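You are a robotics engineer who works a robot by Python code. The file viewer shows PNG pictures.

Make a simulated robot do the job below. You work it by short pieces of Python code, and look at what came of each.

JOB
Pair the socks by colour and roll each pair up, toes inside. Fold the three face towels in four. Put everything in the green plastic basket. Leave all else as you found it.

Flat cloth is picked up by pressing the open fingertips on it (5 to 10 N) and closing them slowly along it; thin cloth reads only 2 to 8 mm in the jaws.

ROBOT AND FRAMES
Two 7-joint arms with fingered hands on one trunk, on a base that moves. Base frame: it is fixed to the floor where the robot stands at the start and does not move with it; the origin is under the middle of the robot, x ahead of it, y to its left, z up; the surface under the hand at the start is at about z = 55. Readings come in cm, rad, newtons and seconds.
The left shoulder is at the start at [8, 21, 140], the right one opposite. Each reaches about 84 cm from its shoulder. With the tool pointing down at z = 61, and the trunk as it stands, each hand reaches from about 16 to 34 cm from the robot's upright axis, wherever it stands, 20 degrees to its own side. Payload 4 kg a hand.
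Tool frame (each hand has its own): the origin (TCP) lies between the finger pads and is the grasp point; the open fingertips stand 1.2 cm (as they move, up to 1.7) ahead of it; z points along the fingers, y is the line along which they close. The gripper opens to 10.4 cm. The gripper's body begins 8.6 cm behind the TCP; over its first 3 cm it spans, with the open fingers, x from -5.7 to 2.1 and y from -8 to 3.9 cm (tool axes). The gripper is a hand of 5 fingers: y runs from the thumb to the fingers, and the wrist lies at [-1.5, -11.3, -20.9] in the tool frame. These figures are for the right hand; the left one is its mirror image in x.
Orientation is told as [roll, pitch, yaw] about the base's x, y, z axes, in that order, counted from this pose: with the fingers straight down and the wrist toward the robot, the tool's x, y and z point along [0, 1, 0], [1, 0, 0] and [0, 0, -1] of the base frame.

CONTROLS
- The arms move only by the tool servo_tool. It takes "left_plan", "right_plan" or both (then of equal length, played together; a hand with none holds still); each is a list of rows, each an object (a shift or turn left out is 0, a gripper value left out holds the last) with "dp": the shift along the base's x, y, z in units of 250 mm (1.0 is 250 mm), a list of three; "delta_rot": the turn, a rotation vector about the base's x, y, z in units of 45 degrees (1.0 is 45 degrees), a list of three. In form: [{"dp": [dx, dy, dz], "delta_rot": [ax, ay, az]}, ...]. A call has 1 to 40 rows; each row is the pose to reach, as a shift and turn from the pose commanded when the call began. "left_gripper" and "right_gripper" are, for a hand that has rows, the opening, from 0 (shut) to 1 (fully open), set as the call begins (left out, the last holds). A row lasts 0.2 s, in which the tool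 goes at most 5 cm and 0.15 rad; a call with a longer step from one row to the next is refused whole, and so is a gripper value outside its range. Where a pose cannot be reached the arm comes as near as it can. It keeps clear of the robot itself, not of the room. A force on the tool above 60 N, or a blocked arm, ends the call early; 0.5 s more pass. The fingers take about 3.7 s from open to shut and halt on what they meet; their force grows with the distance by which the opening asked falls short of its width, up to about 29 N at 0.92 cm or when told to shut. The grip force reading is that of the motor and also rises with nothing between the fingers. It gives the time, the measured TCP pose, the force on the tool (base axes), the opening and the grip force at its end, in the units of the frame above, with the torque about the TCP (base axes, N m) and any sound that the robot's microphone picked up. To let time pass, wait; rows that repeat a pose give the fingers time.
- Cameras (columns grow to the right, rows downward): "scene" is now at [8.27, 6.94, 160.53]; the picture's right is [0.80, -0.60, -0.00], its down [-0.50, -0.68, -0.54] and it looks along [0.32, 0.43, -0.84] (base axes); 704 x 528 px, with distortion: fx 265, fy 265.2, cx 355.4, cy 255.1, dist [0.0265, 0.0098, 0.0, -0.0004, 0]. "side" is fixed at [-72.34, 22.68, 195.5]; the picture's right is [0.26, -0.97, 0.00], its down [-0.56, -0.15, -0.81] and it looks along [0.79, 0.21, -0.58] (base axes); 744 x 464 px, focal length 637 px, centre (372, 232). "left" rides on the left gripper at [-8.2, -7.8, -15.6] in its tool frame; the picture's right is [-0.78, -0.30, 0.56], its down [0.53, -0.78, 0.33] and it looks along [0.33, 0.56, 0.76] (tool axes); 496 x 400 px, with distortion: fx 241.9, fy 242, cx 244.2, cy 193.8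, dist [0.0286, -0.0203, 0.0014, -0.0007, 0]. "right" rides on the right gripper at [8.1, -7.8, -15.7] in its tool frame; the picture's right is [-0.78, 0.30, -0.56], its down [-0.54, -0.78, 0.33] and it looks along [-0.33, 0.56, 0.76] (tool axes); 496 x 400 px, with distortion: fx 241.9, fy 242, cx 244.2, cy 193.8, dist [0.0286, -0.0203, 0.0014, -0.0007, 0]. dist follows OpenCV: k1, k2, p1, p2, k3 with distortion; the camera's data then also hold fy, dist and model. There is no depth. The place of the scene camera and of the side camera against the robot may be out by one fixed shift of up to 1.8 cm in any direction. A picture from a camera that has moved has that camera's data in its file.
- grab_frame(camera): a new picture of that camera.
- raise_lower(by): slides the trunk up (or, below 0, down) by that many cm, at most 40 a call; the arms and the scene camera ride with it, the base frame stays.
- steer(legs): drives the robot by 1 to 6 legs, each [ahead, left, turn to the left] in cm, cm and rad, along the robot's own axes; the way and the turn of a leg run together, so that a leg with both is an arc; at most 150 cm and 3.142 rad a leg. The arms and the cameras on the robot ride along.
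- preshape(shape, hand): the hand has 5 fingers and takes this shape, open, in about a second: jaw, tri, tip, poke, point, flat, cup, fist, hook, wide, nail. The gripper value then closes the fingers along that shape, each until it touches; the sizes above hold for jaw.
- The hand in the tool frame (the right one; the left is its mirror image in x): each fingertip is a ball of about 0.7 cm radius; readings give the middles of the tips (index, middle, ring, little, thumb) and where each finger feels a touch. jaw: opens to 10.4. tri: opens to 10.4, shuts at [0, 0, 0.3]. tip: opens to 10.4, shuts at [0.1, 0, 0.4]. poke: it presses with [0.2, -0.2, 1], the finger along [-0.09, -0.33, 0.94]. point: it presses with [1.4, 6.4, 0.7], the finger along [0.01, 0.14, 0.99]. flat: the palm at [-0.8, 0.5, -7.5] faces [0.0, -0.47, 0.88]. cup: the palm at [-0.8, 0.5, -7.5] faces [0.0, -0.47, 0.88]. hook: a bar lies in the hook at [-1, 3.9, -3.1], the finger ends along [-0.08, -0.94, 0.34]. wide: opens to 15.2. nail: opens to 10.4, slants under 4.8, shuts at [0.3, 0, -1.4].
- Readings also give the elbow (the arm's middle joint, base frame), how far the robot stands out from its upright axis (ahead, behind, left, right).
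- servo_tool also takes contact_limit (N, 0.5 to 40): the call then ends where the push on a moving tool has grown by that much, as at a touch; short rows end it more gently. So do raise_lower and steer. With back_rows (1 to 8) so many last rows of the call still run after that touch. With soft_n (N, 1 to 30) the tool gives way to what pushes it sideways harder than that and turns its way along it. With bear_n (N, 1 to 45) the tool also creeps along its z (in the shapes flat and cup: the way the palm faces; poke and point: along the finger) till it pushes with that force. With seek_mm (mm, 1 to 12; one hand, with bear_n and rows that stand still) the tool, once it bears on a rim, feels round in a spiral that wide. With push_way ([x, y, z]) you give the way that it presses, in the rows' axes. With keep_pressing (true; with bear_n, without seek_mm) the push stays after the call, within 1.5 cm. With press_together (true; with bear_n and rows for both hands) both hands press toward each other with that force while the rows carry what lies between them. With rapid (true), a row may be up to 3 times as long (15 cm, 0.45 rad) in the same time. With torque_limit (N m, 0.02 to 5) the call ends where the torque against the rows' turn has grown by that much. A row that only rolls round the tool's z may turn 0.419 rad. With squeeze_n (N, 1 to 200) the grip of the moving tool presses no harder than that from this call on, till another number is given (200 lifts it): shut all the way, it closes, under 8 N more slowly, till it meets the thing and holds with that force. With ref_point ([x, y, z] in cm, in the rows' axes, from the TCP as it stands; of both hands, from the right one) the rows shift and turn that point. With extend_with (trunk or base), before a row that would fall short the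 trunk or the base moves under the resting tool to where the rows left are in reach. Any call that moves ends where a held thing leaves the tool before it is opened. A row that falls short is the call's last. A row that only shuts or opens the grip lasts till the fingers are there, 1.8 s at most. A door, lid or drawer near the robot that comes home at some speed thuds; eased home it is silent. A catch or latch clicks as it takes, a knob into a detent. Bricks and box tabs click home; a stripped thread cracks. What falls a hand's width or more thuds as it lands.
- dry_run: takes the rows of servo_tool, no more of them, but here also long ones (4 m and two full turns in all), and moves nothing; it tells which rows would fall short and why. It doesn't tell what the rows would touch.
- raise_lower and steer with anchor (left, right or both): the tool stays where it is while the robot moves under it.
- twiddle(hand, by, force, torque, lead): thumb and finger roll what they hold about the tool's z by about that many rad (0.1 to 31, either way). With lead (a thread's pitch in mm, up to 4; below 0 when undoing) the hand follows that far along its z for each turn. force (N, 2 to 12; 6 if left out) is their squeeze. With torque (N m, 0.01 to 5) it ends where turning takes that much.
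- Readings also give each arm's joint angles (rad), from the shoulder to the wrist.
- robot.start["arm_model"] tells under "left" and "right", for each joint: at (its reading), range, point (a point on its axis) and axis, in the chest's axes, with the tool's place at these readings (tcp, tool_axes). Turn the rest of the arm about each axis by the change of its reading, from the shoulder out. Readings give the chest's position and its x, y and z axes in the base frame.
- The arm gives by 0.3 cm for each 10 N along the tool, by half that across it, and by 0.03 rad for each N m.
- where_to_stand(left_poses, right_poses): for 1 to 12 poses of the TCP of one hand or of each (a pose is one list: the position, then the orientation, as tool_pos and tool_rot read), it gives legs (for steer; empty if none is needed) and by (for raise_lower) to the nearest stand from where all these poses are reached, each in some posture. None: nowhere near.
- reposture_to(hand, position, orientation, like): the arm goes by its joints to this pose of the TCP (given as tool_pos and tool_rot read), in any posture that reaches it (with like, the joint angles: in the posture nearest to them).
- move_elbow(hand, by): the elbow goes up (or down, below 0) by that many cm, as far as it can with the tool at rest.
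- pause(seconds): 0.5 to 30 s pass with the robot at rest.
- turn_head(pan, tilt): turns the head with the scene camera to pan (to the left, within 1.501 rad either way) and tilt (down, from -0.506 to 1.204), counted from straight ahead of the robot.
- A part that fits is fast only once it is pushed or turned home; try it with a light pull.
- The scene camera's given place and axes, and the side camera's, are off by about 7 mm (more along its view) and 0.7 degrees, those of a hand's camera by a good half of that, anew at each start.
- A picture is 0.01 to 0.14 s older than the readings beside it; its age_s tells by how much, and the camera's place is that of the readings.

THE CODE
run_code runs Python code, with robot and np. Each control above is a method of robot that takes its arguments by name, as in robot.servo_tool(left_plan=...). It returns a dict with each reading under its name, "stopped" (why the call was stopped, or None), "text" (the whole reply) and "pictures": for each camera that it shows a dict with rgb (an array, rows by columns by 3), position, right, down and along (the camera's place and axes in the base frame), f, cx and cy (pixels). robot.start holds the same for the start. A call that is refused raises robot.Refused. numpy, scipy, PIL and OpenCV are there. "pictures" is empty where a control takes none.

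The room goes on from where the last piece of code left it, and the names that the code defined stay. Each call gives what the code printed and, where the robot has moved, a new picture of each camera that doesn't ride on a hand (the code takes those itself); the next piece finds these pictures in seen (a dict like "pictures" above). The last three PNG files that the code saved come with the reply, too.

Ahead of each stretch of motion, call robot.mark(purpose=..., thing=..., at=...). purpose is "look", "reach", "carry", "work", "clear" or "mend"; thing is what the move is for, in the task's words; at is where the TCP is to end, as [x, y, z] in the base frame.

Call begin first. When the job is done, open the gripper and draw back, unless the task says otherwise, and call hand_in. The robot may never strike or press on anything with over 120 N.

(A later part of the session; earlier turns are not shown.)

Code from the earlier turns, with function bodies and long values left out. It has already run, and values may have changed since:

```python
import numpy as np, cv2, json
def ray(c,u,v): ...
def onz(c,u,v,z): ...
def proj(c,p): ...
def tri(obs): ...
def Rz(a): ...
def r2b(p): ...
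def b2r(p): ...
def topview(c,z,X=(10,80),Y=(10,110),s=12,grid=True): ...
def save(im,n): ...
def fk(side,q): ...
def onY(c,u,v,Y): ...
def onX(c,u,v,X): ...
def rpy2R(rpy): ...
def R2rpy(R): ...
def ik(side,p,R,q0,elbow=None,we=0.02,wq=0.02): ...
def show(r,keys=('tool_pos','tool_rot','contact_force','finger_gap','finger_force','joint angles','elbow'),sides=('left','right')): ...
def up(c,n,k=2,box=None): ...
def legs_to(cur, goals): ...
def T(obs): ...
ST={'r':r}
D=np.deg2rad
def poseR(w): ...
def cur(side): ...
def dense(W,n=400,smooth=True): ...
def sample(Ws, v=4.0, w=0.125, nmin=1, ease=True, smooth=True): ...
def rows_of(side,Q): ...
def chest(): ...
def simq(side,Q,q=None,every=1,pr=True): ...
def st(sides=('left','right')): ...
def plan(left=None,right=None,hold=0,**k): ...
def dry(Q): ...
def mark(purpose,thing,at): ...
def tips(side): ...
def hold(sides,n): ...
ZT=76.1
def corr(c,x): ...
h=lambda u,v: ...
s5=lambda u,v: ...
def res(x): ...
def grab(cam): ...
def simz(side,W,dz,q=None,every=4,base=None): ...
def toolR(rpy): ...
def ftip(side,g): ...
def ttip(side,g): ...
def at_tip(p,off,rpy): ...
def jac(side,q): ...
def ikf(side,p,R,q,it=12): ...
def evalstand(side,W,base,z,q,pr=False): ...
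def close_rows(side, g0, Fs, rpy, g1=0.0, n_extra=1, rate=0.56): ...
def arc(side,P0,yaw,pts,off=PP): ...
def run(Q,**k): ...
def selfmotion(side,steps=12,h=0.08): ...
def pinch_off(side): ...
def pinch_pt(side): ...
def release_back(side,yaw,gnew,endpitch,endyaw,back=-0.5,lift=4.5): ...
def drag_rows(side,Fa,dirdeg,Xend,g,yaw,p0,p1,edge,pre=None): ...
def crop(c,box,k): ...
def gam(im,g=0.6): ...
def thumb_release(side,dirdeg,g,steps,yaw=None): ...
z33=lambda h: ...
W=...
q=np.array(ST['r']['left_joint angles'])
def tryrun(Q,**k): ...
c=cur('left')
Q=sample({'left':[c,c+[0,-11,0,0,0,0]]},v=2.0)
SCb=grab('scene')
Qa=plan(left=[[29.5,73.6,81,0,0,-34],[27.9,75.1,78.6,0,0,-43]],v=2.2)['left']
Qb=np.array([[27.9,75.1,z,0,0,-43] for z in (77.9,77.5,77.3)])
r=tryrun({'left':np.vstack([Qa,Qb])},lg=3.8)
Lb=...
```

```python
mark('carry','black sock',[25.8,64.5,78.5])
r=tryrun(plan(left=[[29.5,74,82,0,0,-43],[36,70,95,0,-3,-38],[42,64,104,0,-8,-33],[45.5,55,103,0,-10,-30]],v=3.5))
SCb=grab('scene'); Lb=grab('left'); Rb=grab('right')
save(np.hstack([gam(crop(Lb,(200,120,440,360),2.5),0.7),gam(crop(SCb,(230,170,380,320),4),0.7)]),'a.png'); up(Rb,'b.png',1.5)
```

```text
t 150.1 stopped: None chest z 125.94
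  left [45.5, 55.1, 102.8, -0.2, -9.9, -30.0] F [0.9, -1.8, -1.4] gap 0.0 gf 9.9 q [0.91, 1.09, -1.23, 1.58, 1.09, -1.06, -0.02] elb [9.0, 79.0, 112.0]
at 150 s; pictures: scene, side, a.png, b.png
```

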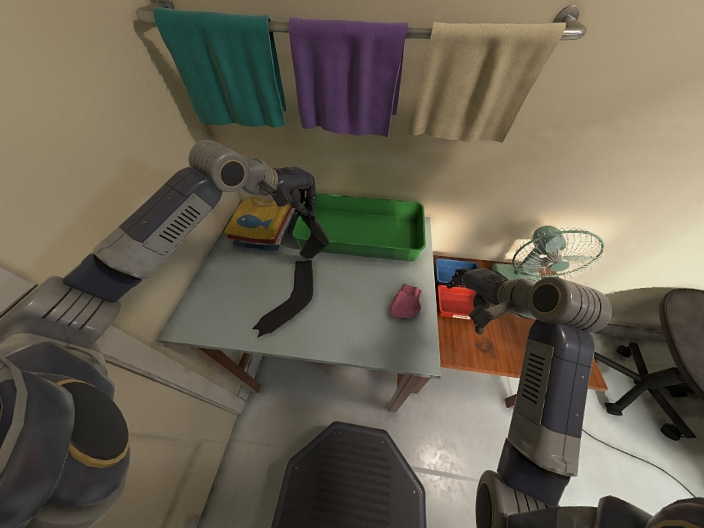

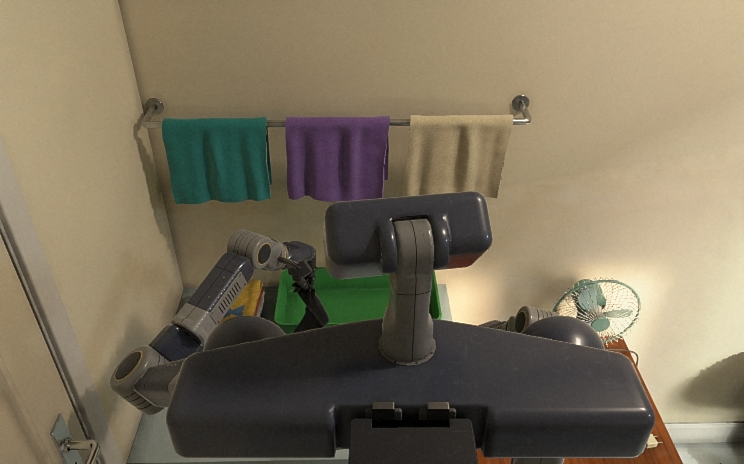

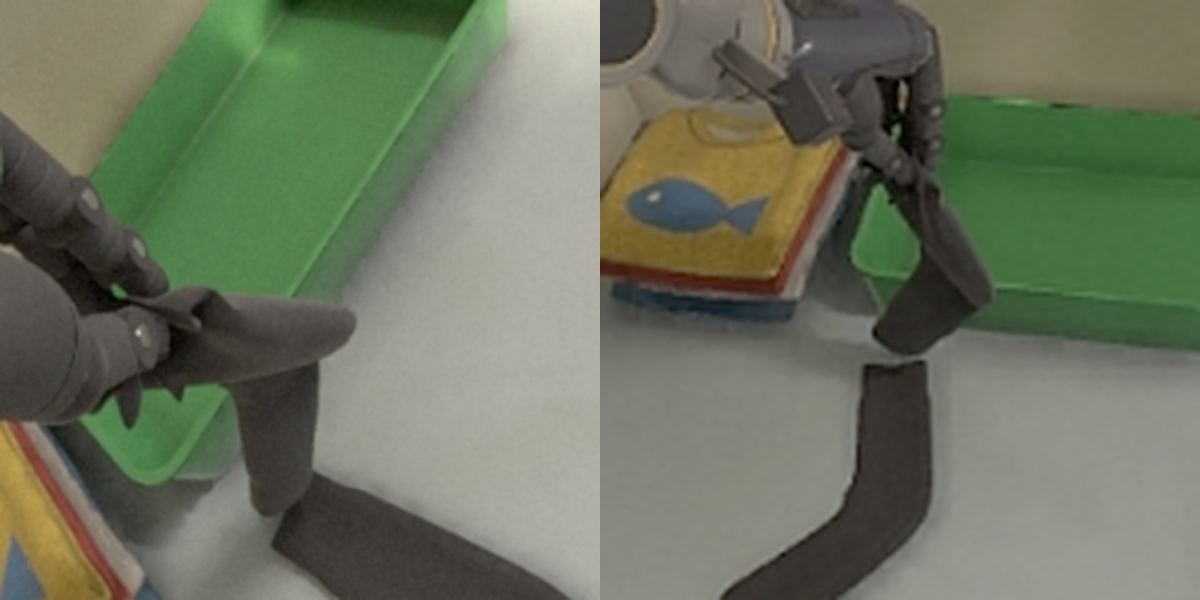

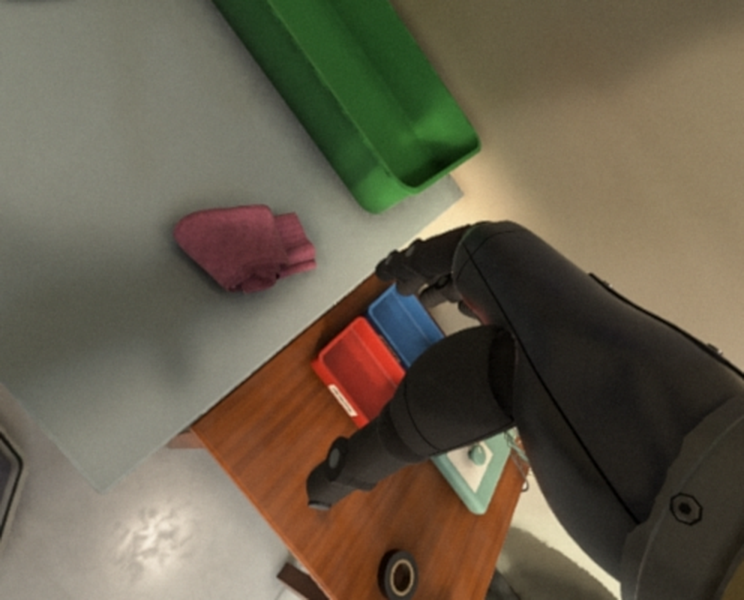

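```python
l=lambda u,v:(200+u/2.5-0.3,120+v/2.5-0.3); s=lambda u,v:(230+(u-600)/4-0.4,170+v/4-0.4)
print('cuff outer',T([(Lb,*l(300,495)),(SCb,*s(915,353))]),'cuff inner',T([(Lb,*l(260,512)),(SCb,*s(874,335))]),'heel',T([(Lb,*l(356,322)),(SCb,*s(993,295))]))
```

```text
cuff outer (array([47.1, 59.2, 79.7]), [0.39, 0.39]) cuff inner (array([47.5, 61.7, 81.2]), [0.25, 0.25]) heel (array([44.2, 50.8, 91.8]), [0.17, 0.17])
at 150 s; pictures: none, as the robot has not moved
```

```python
r=tryrun(plan(left=[[48.2,54.3,100.2,0,-10,-31],[45.5,54.3,97,0,-10,-33],[36.5,58,87.8,0,-10,-38],[27.6,63.1,79.3,0,-4,-41]],v=2.3))
SCb=grab('scene'); Lb=grab('left')
save(np.hstack([gam(crop(Lb,(150,60,390,300),3),0.55),gam(topview(SCb,76.8,X=(14,54),Y=(45,75),s=18),0.6)[:720]]),'a.png')
```

```text
t 154.4 stopped: None chest z 125.95
  left [27.5, 63.1, 79.3, -0.0, -4.0, -41.1] F [1.5, -0.8, -0.3] gap 0.0 gf 9.8 q [1.75, 0.7, -1.89, 1.6, 1.21, -0.86, -0.89] elb [-11.0, 76.0, 103.0]
at 154 s; pictures: scene, side, a.png
```

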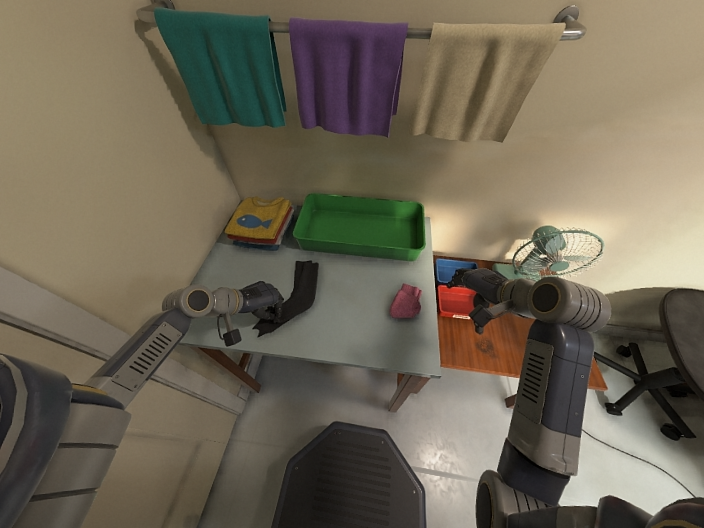

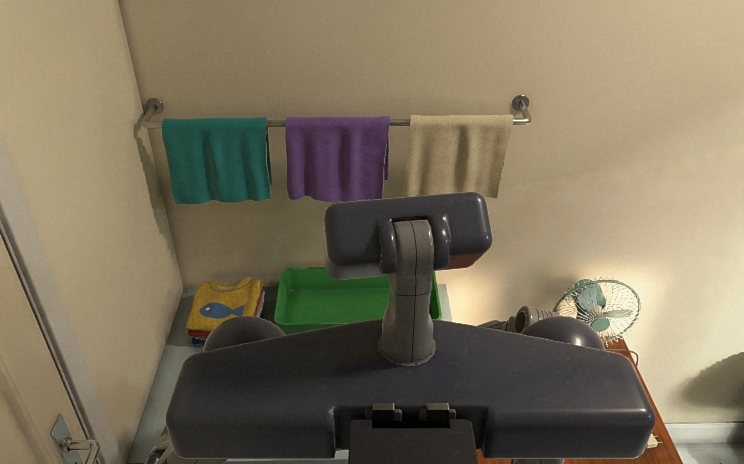

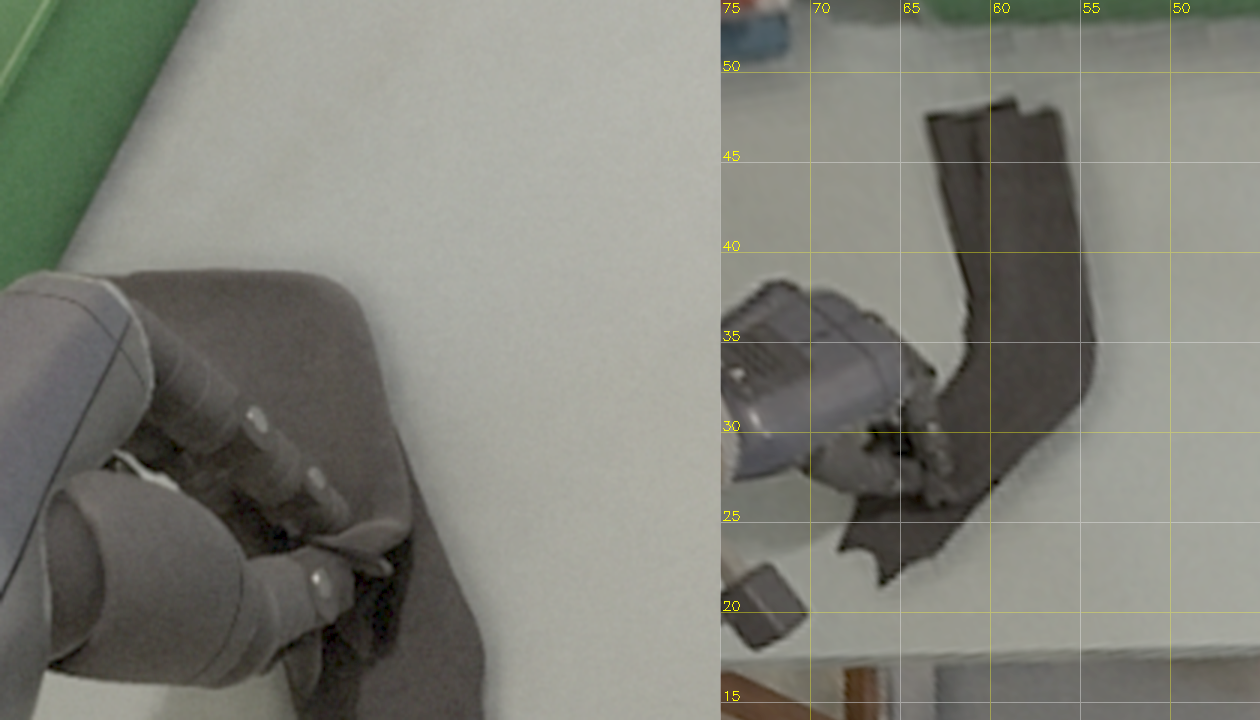

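```python
ub=np.array([np.cos(D(-41)),np.sin(D(-41)),0])
c=cur('left'); p1=np.array([27.9,62.9,77.55])
run({'left':np.array([list(c[:3]+(p1-c[:3])*t)+[0,-4*(1-t),-41] for t in (0.35,0.7,0.9,1)])},quiet=True)
Fn=p1+toolR([0,0,-41])@ftip('left',0)
rows=[at_tip(Fn-ub*0.12*i+[0,0,0.02],ftip('left',min(3.4,0.56*(i+0.7))),[0,0,-41]) for i in range(7)]
mark('clear','black sock',rows[-1])
run({'left':np.array(rows+[np.array(rows[-1])+[0,0,0.8,0,0,0]])},lg=3.4); print(b2r(tips('left')).round(1))
SCb=grab('scene'); Lb=grab('left')
save(np.hstack([gam(crop(Lb,(150,130,350,330),3.5),0.55),gam(topview(Lb,76.7,X=(16,36),Y=(52,74),s=35),0.6)[:700]]),'a.png')
```

```text
t 157.8 stopped: None chest z 125.92
  left [26.0, 64.4, 78.3, -0.1, 0.0, -41.1] F [1.3, -0.2, -1.5] gap 2.92 gf 0.1 q [1.72, 0.81, -1.97, 1.6, 1.23, -0.8, -0.81] elb [-10.0, 79.0, 106.0]
[[27.5 62.3 77.9]
 [28.4 63.7 77.9]
 [29.4 64.9 78.3]
 [30.6 66.1 79.5]
 [24.6 65.8 78. ]]
at 158 s; pictures: scene, side, a.png
```

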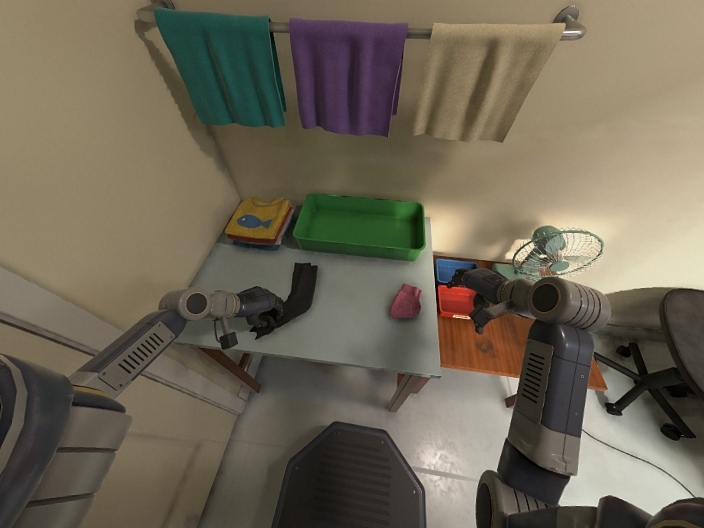

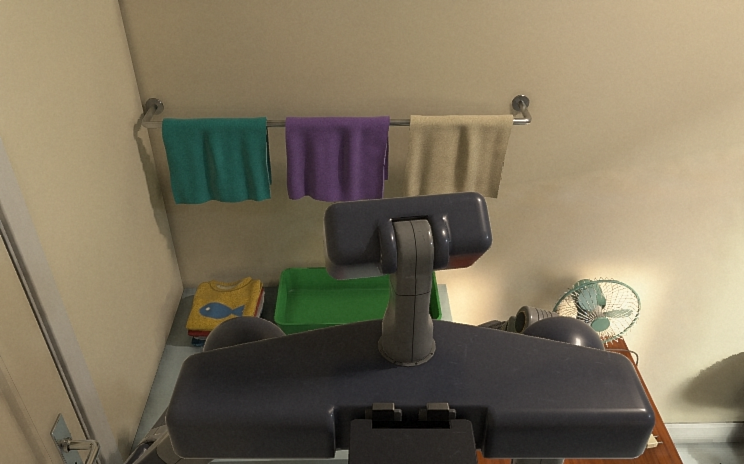

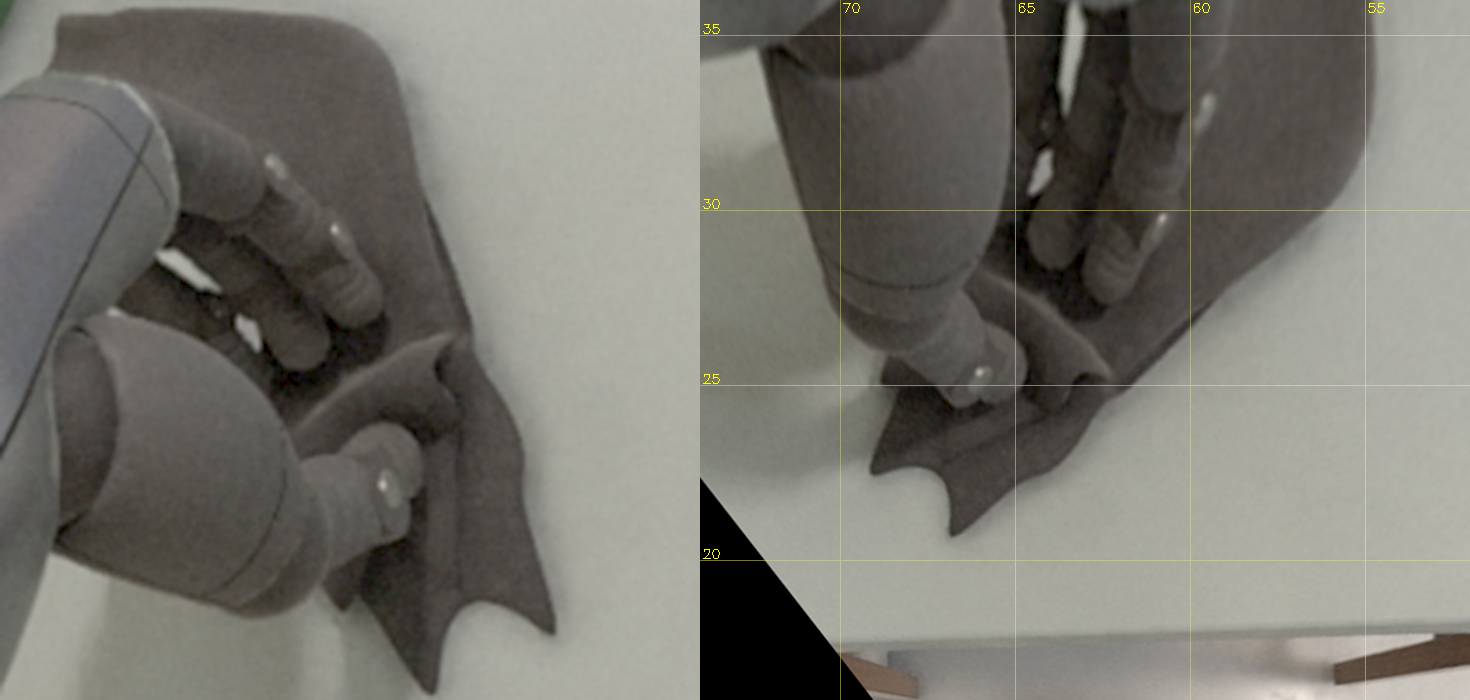

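```python
mark('reach','black socks',[25.3,64.9,77.4])
run({'left':np.array([[25.6,64.7,78.4,0,0,-41],[25.3,64.95,78.2,0,0,-41],[25.3,64.95,77.7,0,0,-41],[25.3,64.95,77.45,0,0,-41]])},lg=4.0)
run(hold(['left'],8),lg=0,bear_n=6,squeeze_n=12); print(ST['r']['left_fingertips'])
Lb=grab('left'); save(gam(crop(Lb,(150,130,350,330),3.5),0.55),'a.png')
```

```text
t 158.9 stopped: None chest z 125.91
  left [25.3, 65.0, 77.5, 0.5, 0.1, -41.2] F [0.1, 0.3, 2.0] gap 3.88 gf 0.1 q [1.72, 0.86, -2.03, 1.59, 1.28, -0.72, -0.83] elb [-11.0, 80.0, 107.0]
t 162.5 stopped: None chest z 125.91
  left [25.4, 64.9, 77.4, 0.5, 0.0, -41.1] F [-0.3, 0.2, 5.7] gap 0.0 gf 11.7 q [1.72, 0.85, -2.03, 1.58, 1.28, -0.72, -0.83] elb [-11.0, 80.0, 107.0]
[[-0.55, 0.33, 0.37], [1.13, 0.4, 0.38], [2.83, 0.04, 0.16], [4.29, 0.18, -1.16], [0.16, -1.24, 0.44]]
at 163 s; pictures: scene, side, a.png
```

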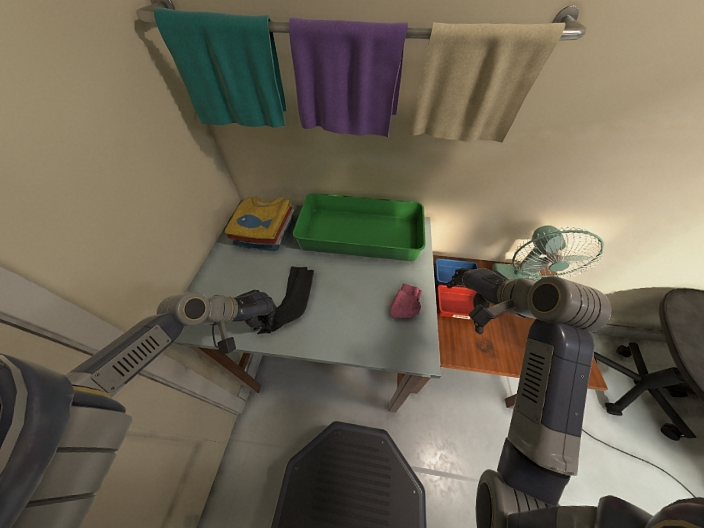

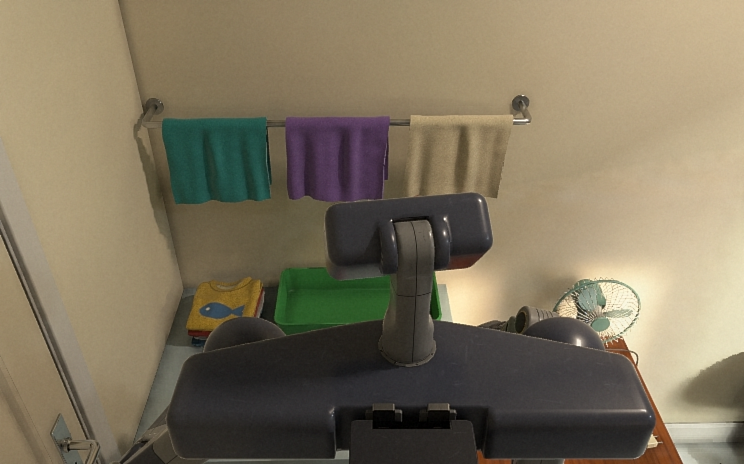

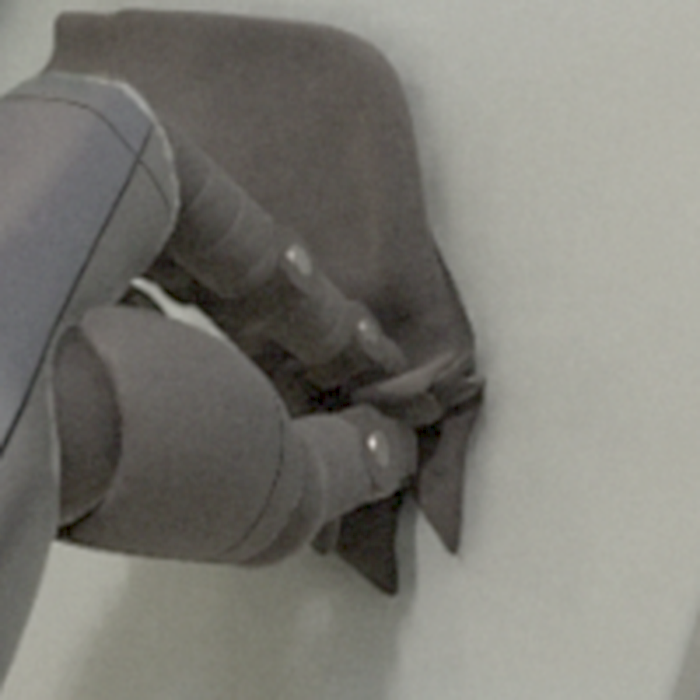

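```python
mark('carry','black socks',[24,47,79])
r=tryrun(plan(left=[[26.5,64,82,0,0,-43],[32,61,95,0,4,-60],[36,57,104,0,12,-100],[38.5,53,103.5,0,16,-135]],v=3.5))
SCb=grab('scene'); Lb=grab('left')
save(np.hstack([gam(crop(Lb,(200,120,440,360),2.5),0.6),gam(crop(SCb,(250,190,400,340),4),0.7)]),'a.png')
```

```text
t 166.5 stopped: None chest z 125.85
  left [38.5, 53.0, 103.3, -0.1, 16.1, -135.1] F [-0.0, 0.2, -0.6] gap 0.0 gf 11.8 q [0.53, 1.5, -1.44, 1.15, 1.82, -1.73, -1.71] elb [19.0, 74.0, 124.0]
at 167 s; pictures: scene, side, a.png
```

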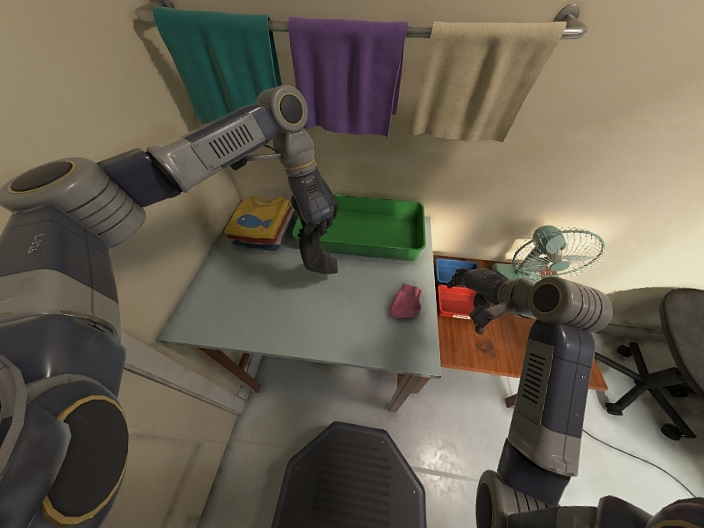

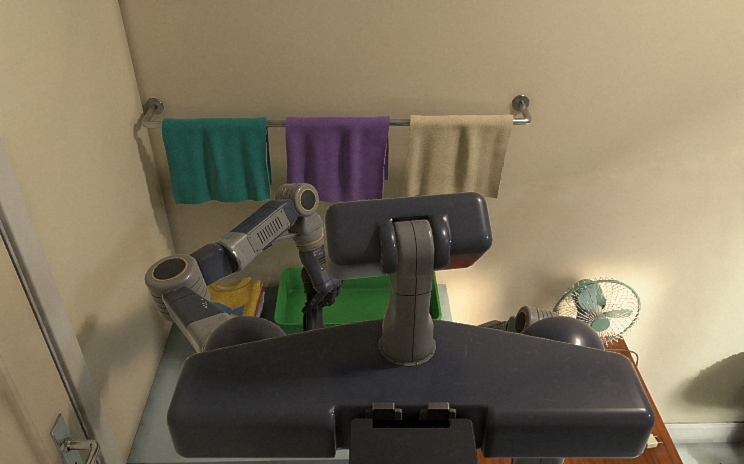

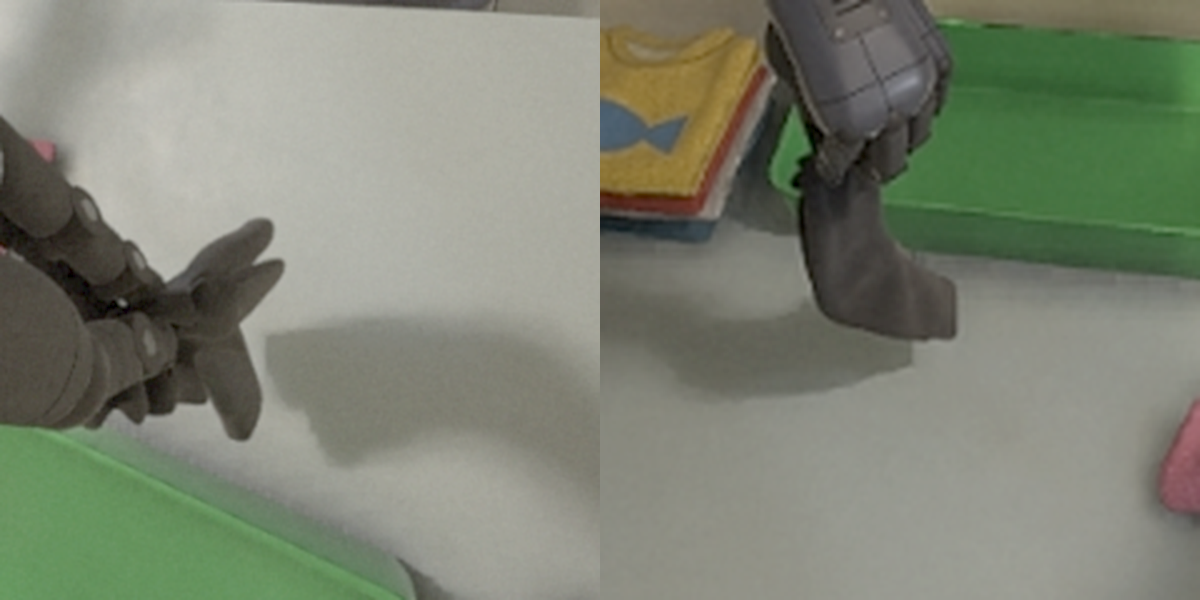

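```python
s=lambda u,v:(250+(u-600)/4-0.4,190+v/4-0.4)
for n,lp in dict(a=(243,438),b=(190,400),c=(160,412)).items():
    print(n,T([(Lb,*l(*lp)),(SCb,*s(955,338))]),T([(Lb,*l(*lp)),(SCb,*s(955,283))]))
for n,lp in dict(h1=(268,222),h2=(283,262)).items(): print(n,T([(Lb,*l(*lp)),(SCb,*s(820,312))]))
Sn=grab('side'); save(gam(crop(Sn,(280,260,360,340),7),0.5),'a.png'); save(gam(crop(SCb,(285,215,355,285),9),0.5),'b.png')
```

```text
a (array([54.2, 50.6, 63.4]), [0.76, 0.76]) (array([52.4, 51.1, 72.5]), [0.88, 0.88])
b (array([48.8, 48.5, 73.2]), [1.82, 1.82]) (array([48.1, 49.1, 79.4]), [0.2, 0.2])
c (array([48.5, 47.8, 75.7]), [3.01, 3.01]) (array([48.4, 48.5, 80.8]), [1.28, 1.28])
h1 (array([34.8, 54.4, 92.6]), [0.29, 0.29])
h2 (array([36.5, 55.1, 90.3]), [0.38, 0.38])
at 170 s; pictures: a.png, b.png
```

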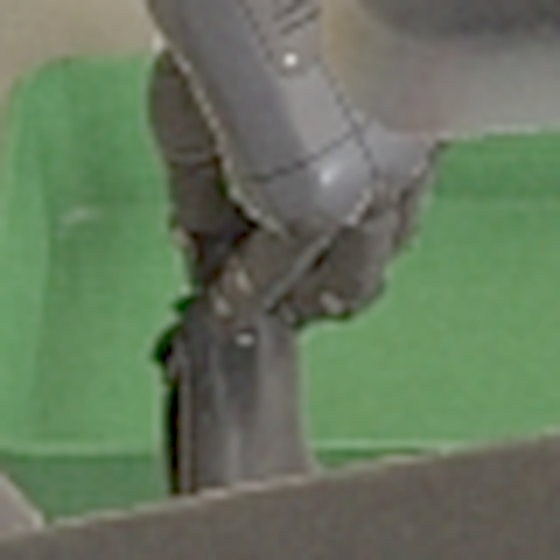

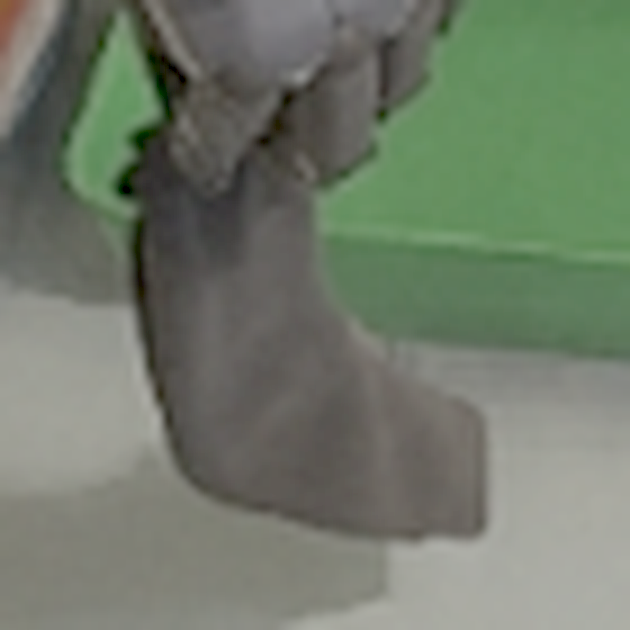

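```python
print(b2r(onz(Lb,*l(243,438),81)).round(1),b2r(onz(SCb,*s(955,338),81)).round(1))
r=tryrun(plan(left=[[38.5,53,99.5,0,16,-137],[35.5,52.3,95.5,0,16,-140],[28,49,87.5,0,16,-142],[21.5,45,80.3,0,10,-143]],v=2.3))
SCb=grab('scene'); Lb=grab('left')
save(np.hstack([gam(crop(Lb,(170,130,410,400),2.6),0.6)[:700],gam(topview(SCb,76.8,X=(14,54),Y=(36,66),s=18),0.6)[:700]]),'a.png')
```

```text
[48.7 53.4 81. ] [41.8 48.  81. ]
t 177.1 stopped: None chest z 125.94
  left [21.5, 45.0, 80.3, 0.0, 10.1, -142.7] F [1.5, -0.2, 1.2] gap 0.0 gf 11.6 q [0.64, 0.98, -1.83, 1.48, 1.47, -1.3, -1.62] elb [14.0, 74.0, 110.0]
at 177 s; pictures: scene, side, a.png
```

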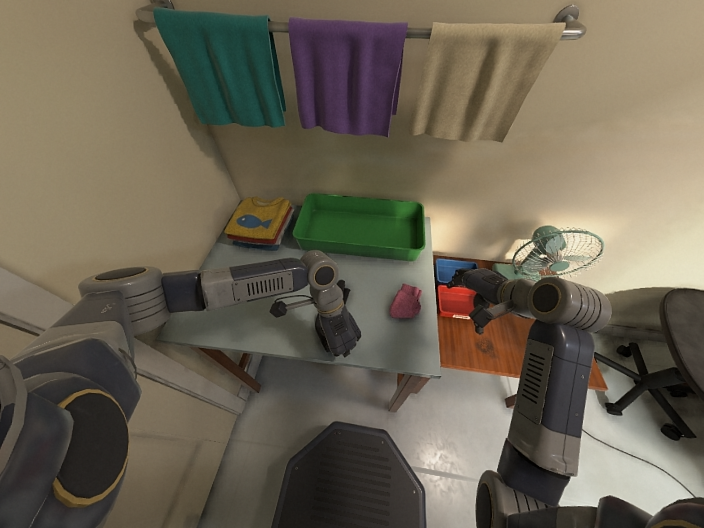

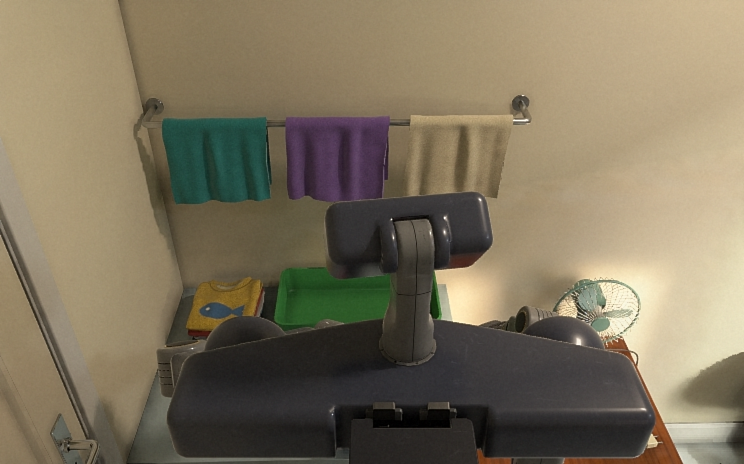

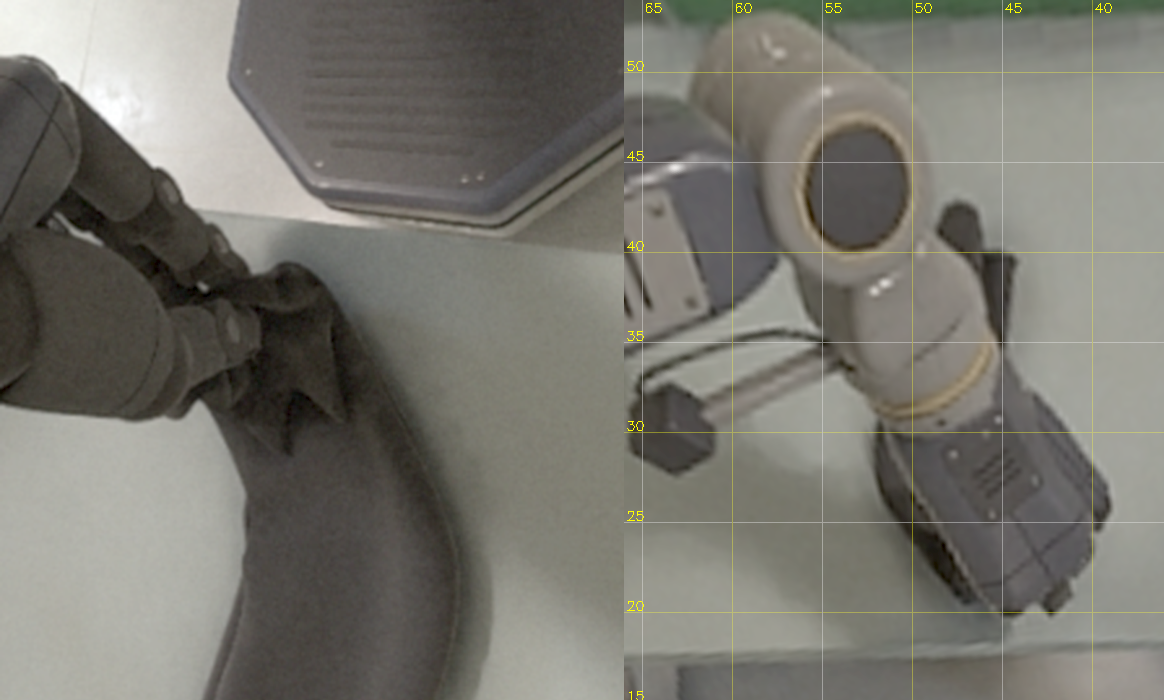

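```python
Rb=grab('right')
save(np.hstack([gam(crop(Lb,(200,200,400,400),3.5),0.55),gam(topview(Lb,76.8,X=(16,44),Y=(38,60),s=25),0.6)[:700]]),'a.png'); save(gam(crop(Rb,(0,0,200,200),3),0.6),'b.png')
print(pinch_pt('left'))
```

```text
[21.88260115 45.26778507 79.96593308]
at 179 s; pictures: a.png, b.png
```

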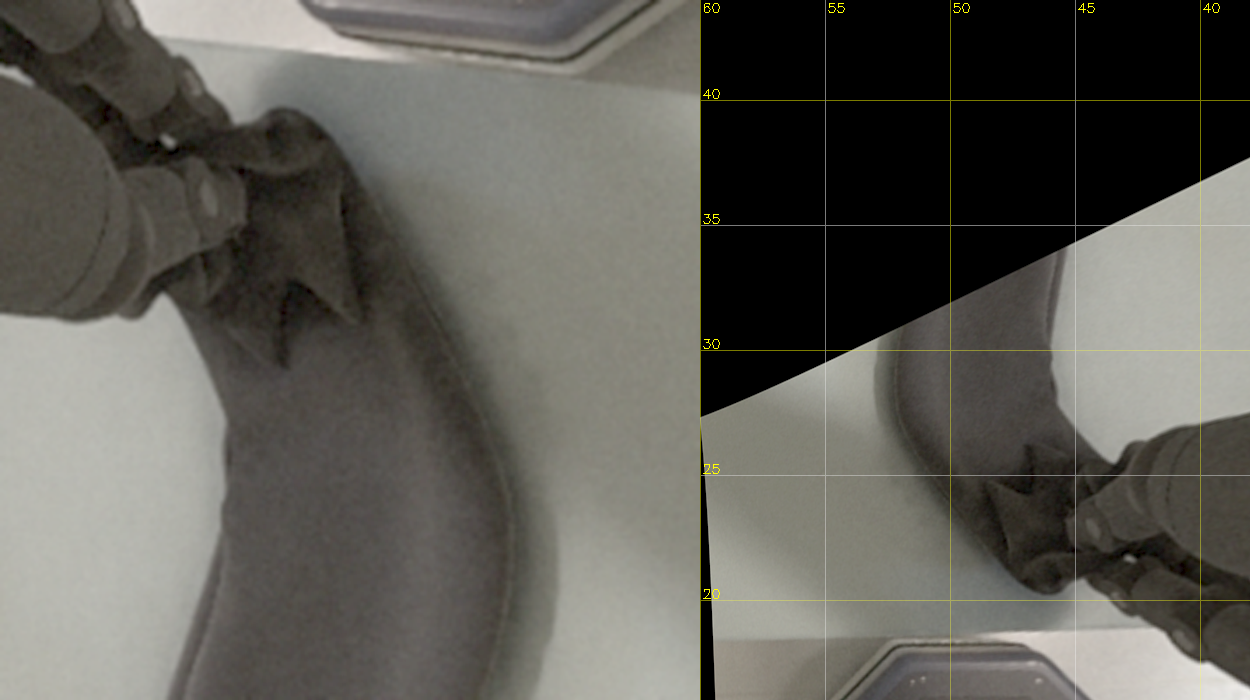

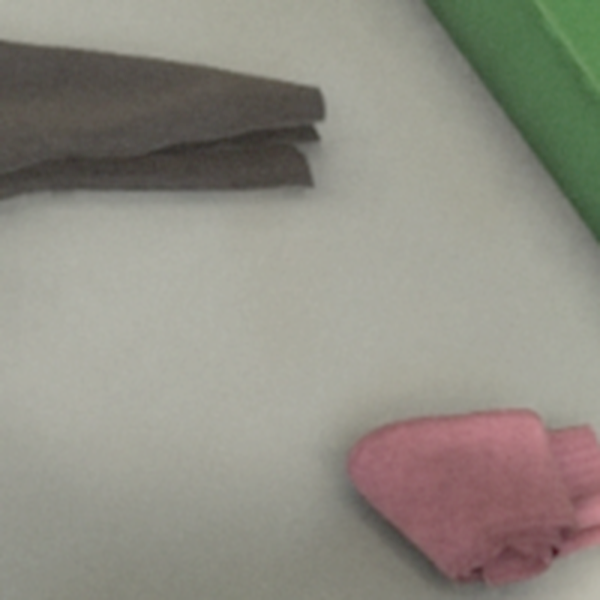

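```python
Pn=pinch_pt('left')
W=arc('left',Pn,37,[(-0.4,4.7,-8,-143),(0.2,4.9,-22,-143),(1.9,4.0,-25,-143),(3.6,2.5,-25,-143)],off=pinch_off('left'))
mark('work','black socks',W[-1])
Q=plan(left=W[:2],v=1.2); tryrun(Q); La=grab('left')
Q=plan(left=W[2:],v=0.9); tryrun(Q); Lb=grab('left'); print(pinch_pt('left').round(1))
save(np.hstack([gam(crop(La,(200,170,360,330),4),0.5),gam(crop(Lb,(200,170,360,330),4),0.5)]),'a.png')
```

```text
t 180.1 stopped: None chest z 125.88
  left [21.8, 45.3, 81.6, 0.3, -22.3, -143.1] F [0.7, -1.8, -1.2] gap 0.0 gf 11.9 q [0.54, 0.9, -1.61, 0.95, 1.94, -1.67, -2.12] elb [14.0, 71.0, 107.0]
t 181.7 stopped: None chest z 125.88
  left [24.5, 47.4, 79.1, -0.1, -24.8, -142.9] F [-0.2, -1.7, -0.1] gap 0.0 gf 11.7 q [0.38, 0.92, -1.55, 0.61, 1.98, -1.77, -2.32] elb [16.0, 68.0, 108.0]
[24.7 47.4 78.6]
at 182 s; pictures: scene, side, a.png
```

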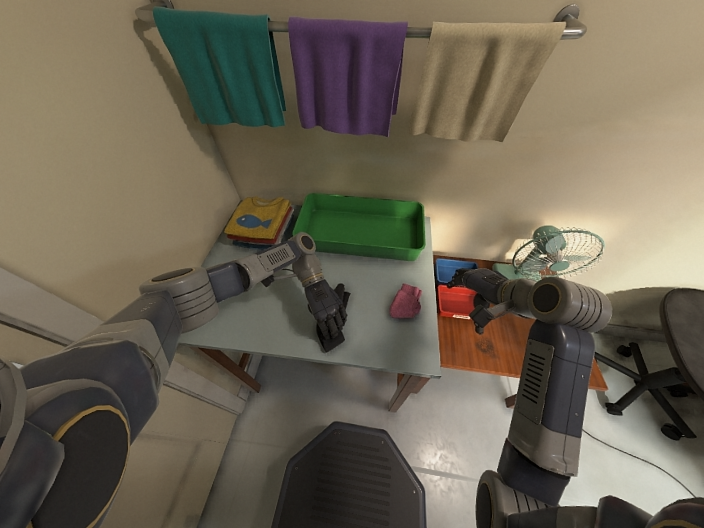

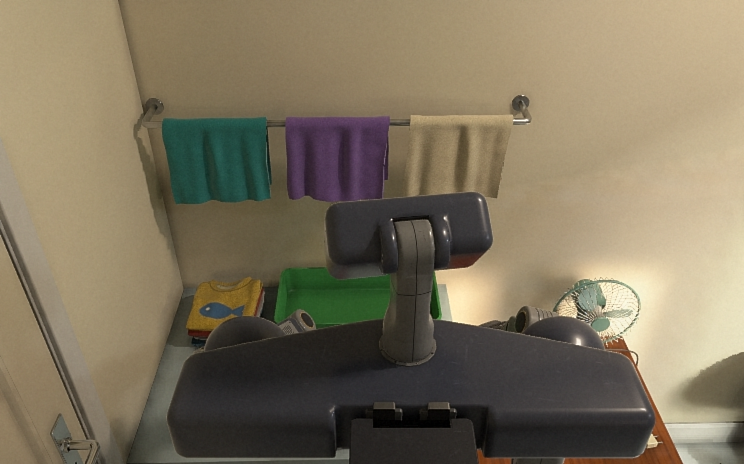

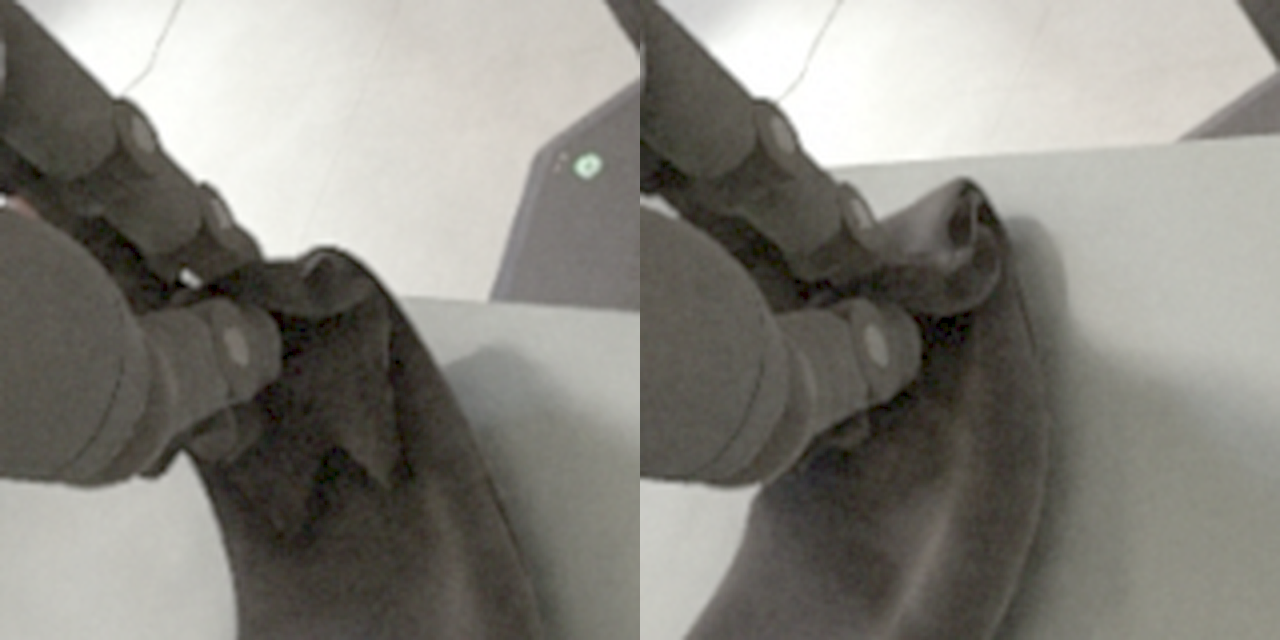

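```python
def finger_release(side,dirdeg,g,steps):
    uu=np.array([np.cos(D(dirdeg)),np.sin(D(dirdeg)),0]); c=cur(side); t=np.array(ST['r'][side+'_fingertips']); f0=(t[0]+t[1])/2
    T0=c[:3]+toolR(c[3:])@f0; rows=[]
    for i,(s_,h_,pit) in enumerate(steps):
        f=ftip(side,min(g,max(0,0.56*(i+0.7)-0.5)))
        rows.append(at_tip(np.array([T0[0],T0[1],ZT+h_])+s_*uu,f,[0,pit,c[5]]))
    return {side:np.array(rows)}
Q=finger_release('left',37,1.6,[(0,2.85,-23),(0.2,2.8,-19),(0.6,2.65,-15),(1.1,2.5,-11),(1.7,2.3,-7),(2.3,2.1,-4),(2.7,1.95,-2),(2.8,1.9,0),(2.8,2.6,0),(2.8,4.0,0),(2.8,5.5,0)])
mark('work','black socks',Q['left'][7])
tryrun(Q,lg=1.6); Lb=grab('left'); SCb=grab('scene')
save(np.hstack([gam(crop(Lb,(220,170,400,350),4),0.5),gam(topview(Lb,77.3,X=(16,40),Y=(38,58),s=30),0.5)[:720]]),'a.png')
```

```text
t 184.6 stopped: None chest z 125.88
  left [27.6, 49.6, 82.0, -0.1, -0.2, -143.0] F [1.4, 0.3, -3.1] gap 1.63 gf 0.1 q [0.6, 1.06, -1.69, 1.13, 1.75, -1.5, -1.99] elb [15.0, 74.0, 111.0]
at 185 s; pictures: scene, side, a.png
```

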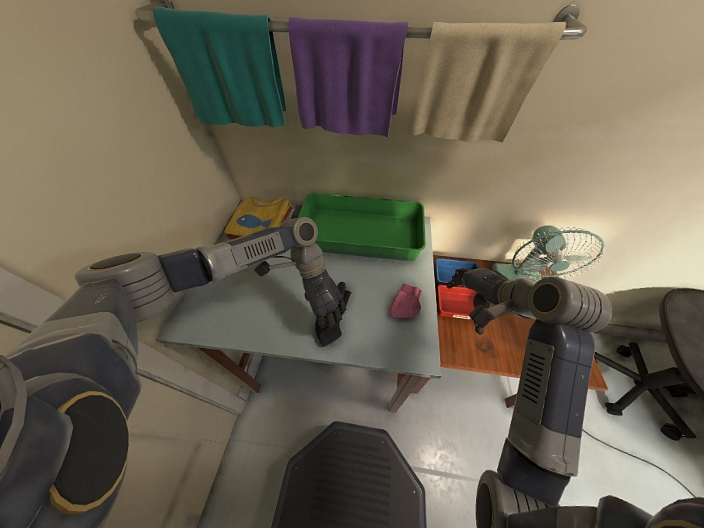

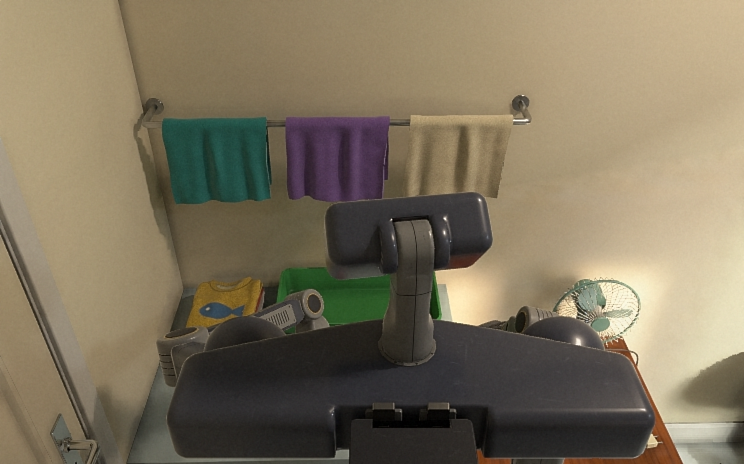

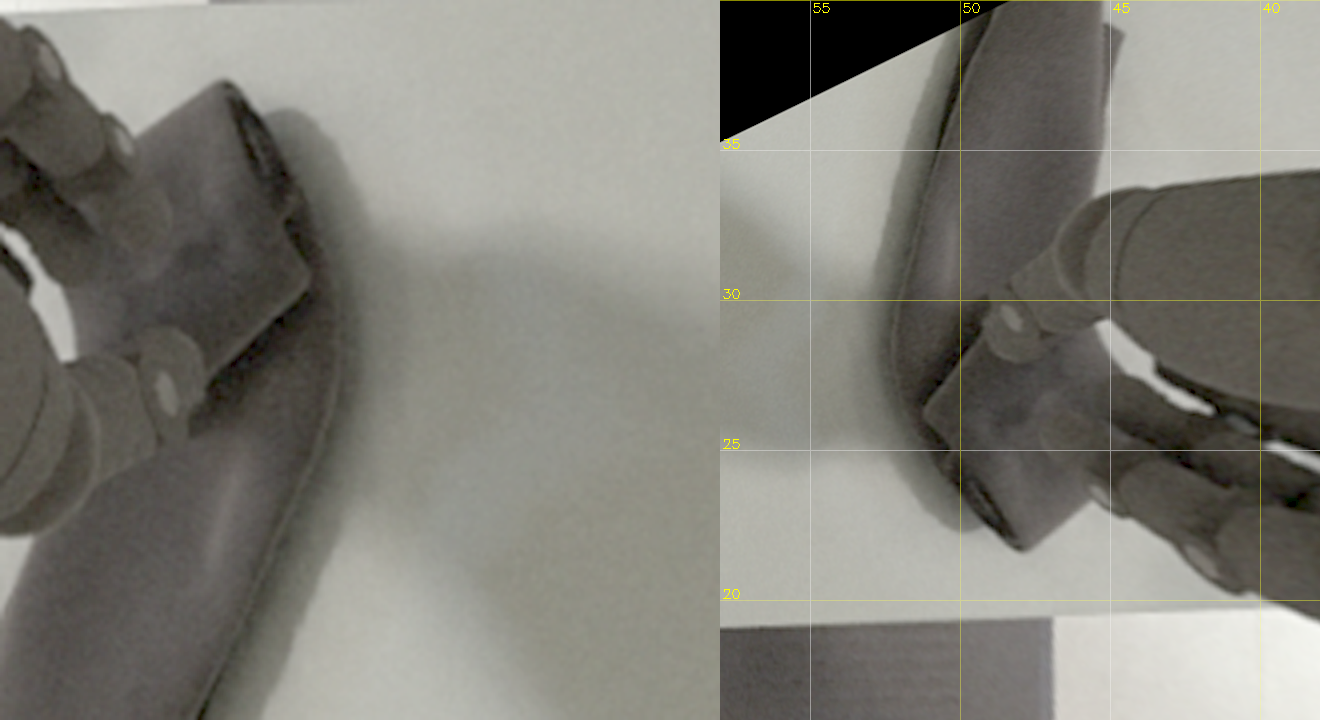

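```python
Lw=[[33,58,86,0,0,-125],[39,69,87,0,0,-104],[40,71,87,0,0,-100],[40,71,87,0,0,-100]]
Rw=[[30.5,18,91.5,0,0,26],[28,27,89,0,0,29],[24.5,39,85.5,0,0,32],[22.8,45,82,0,0,34]]
Q=plan(left=Lw,right=Rw,v=3.5); simq('right',Q['right'],every=4); simq('left',Q['left'],every=6)
print(evalstand('right',[cur('right')]+Rw+[[16.7,43,75.2,0,-47,30],[20,46,81,0,5,28],[26,48,79,0,43,20]],(-13.2,36,0),126,np.array(ST['r']['right_joint angles']),pr=False))
```

```text
[31. 16. 92. -0.  0. 25.] [ 0.39  0.14 -0.21  1.97  0.37 -1.55 -0.5 ] 0.0 [-3. 14. 96.]
[30. 20. 91.  0.  0. 27.] [ 0.32  0.07 -0.28  2.    0.31 -1.49 -0.43] 0.0 [-5. 14. 96.]
[27. 32. 88.  0.  0. 30.] [ 0.1  -0.02 -0.5   1.96  0.07 -1.3  -0.12] 0.0 [-7. 14. 96.]
[23. 44. 83.  0.  0. 34.] [-0.16  0.09 -0.72  1.7  -0.14 -1.15  0.33] 0.0 [-4. 14. 96.]
[23. 45. 82.  0.  0. 34.] [-0.18  0.11 -0.74  1.66 -0.15 -1.13  0.37] 0.0 [-3. 14. 96.]
[  28.   51.   83.   -0.   -0. -140.] [ 0.63  1.07 -1.68  1.12  1.77 -1.51 -1.99] 0.0 [ 15.  74. 112.]
[  38.   68.   87.    0.    0. -106.] [ 0.74  1.21 -1.51  0.62  1.9  -1.58 -2.03] 0.0 [ 14.  77. 115.]
[  40.   71.   87.    0.    0. -100.] [ 0.7   1.23 -1.48  0.44  1.92 -1.59 -2.07] 0.0 [ 15.  77. 116.]
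[  40.   71.   87.    0.    0. -100.] [ 0.7   1.23 -1.48  0.44  1.92 -1.59 -2.07] 0.0 [ 15.  77. 116.]
(np.float64(0.0), array([1.19, 0.39, 1.46, 0.58, 1.73, 0.52, 2.26]), np.float64(0.71), 27)
at 185 s; pictures: none, as the robot has not moved
```

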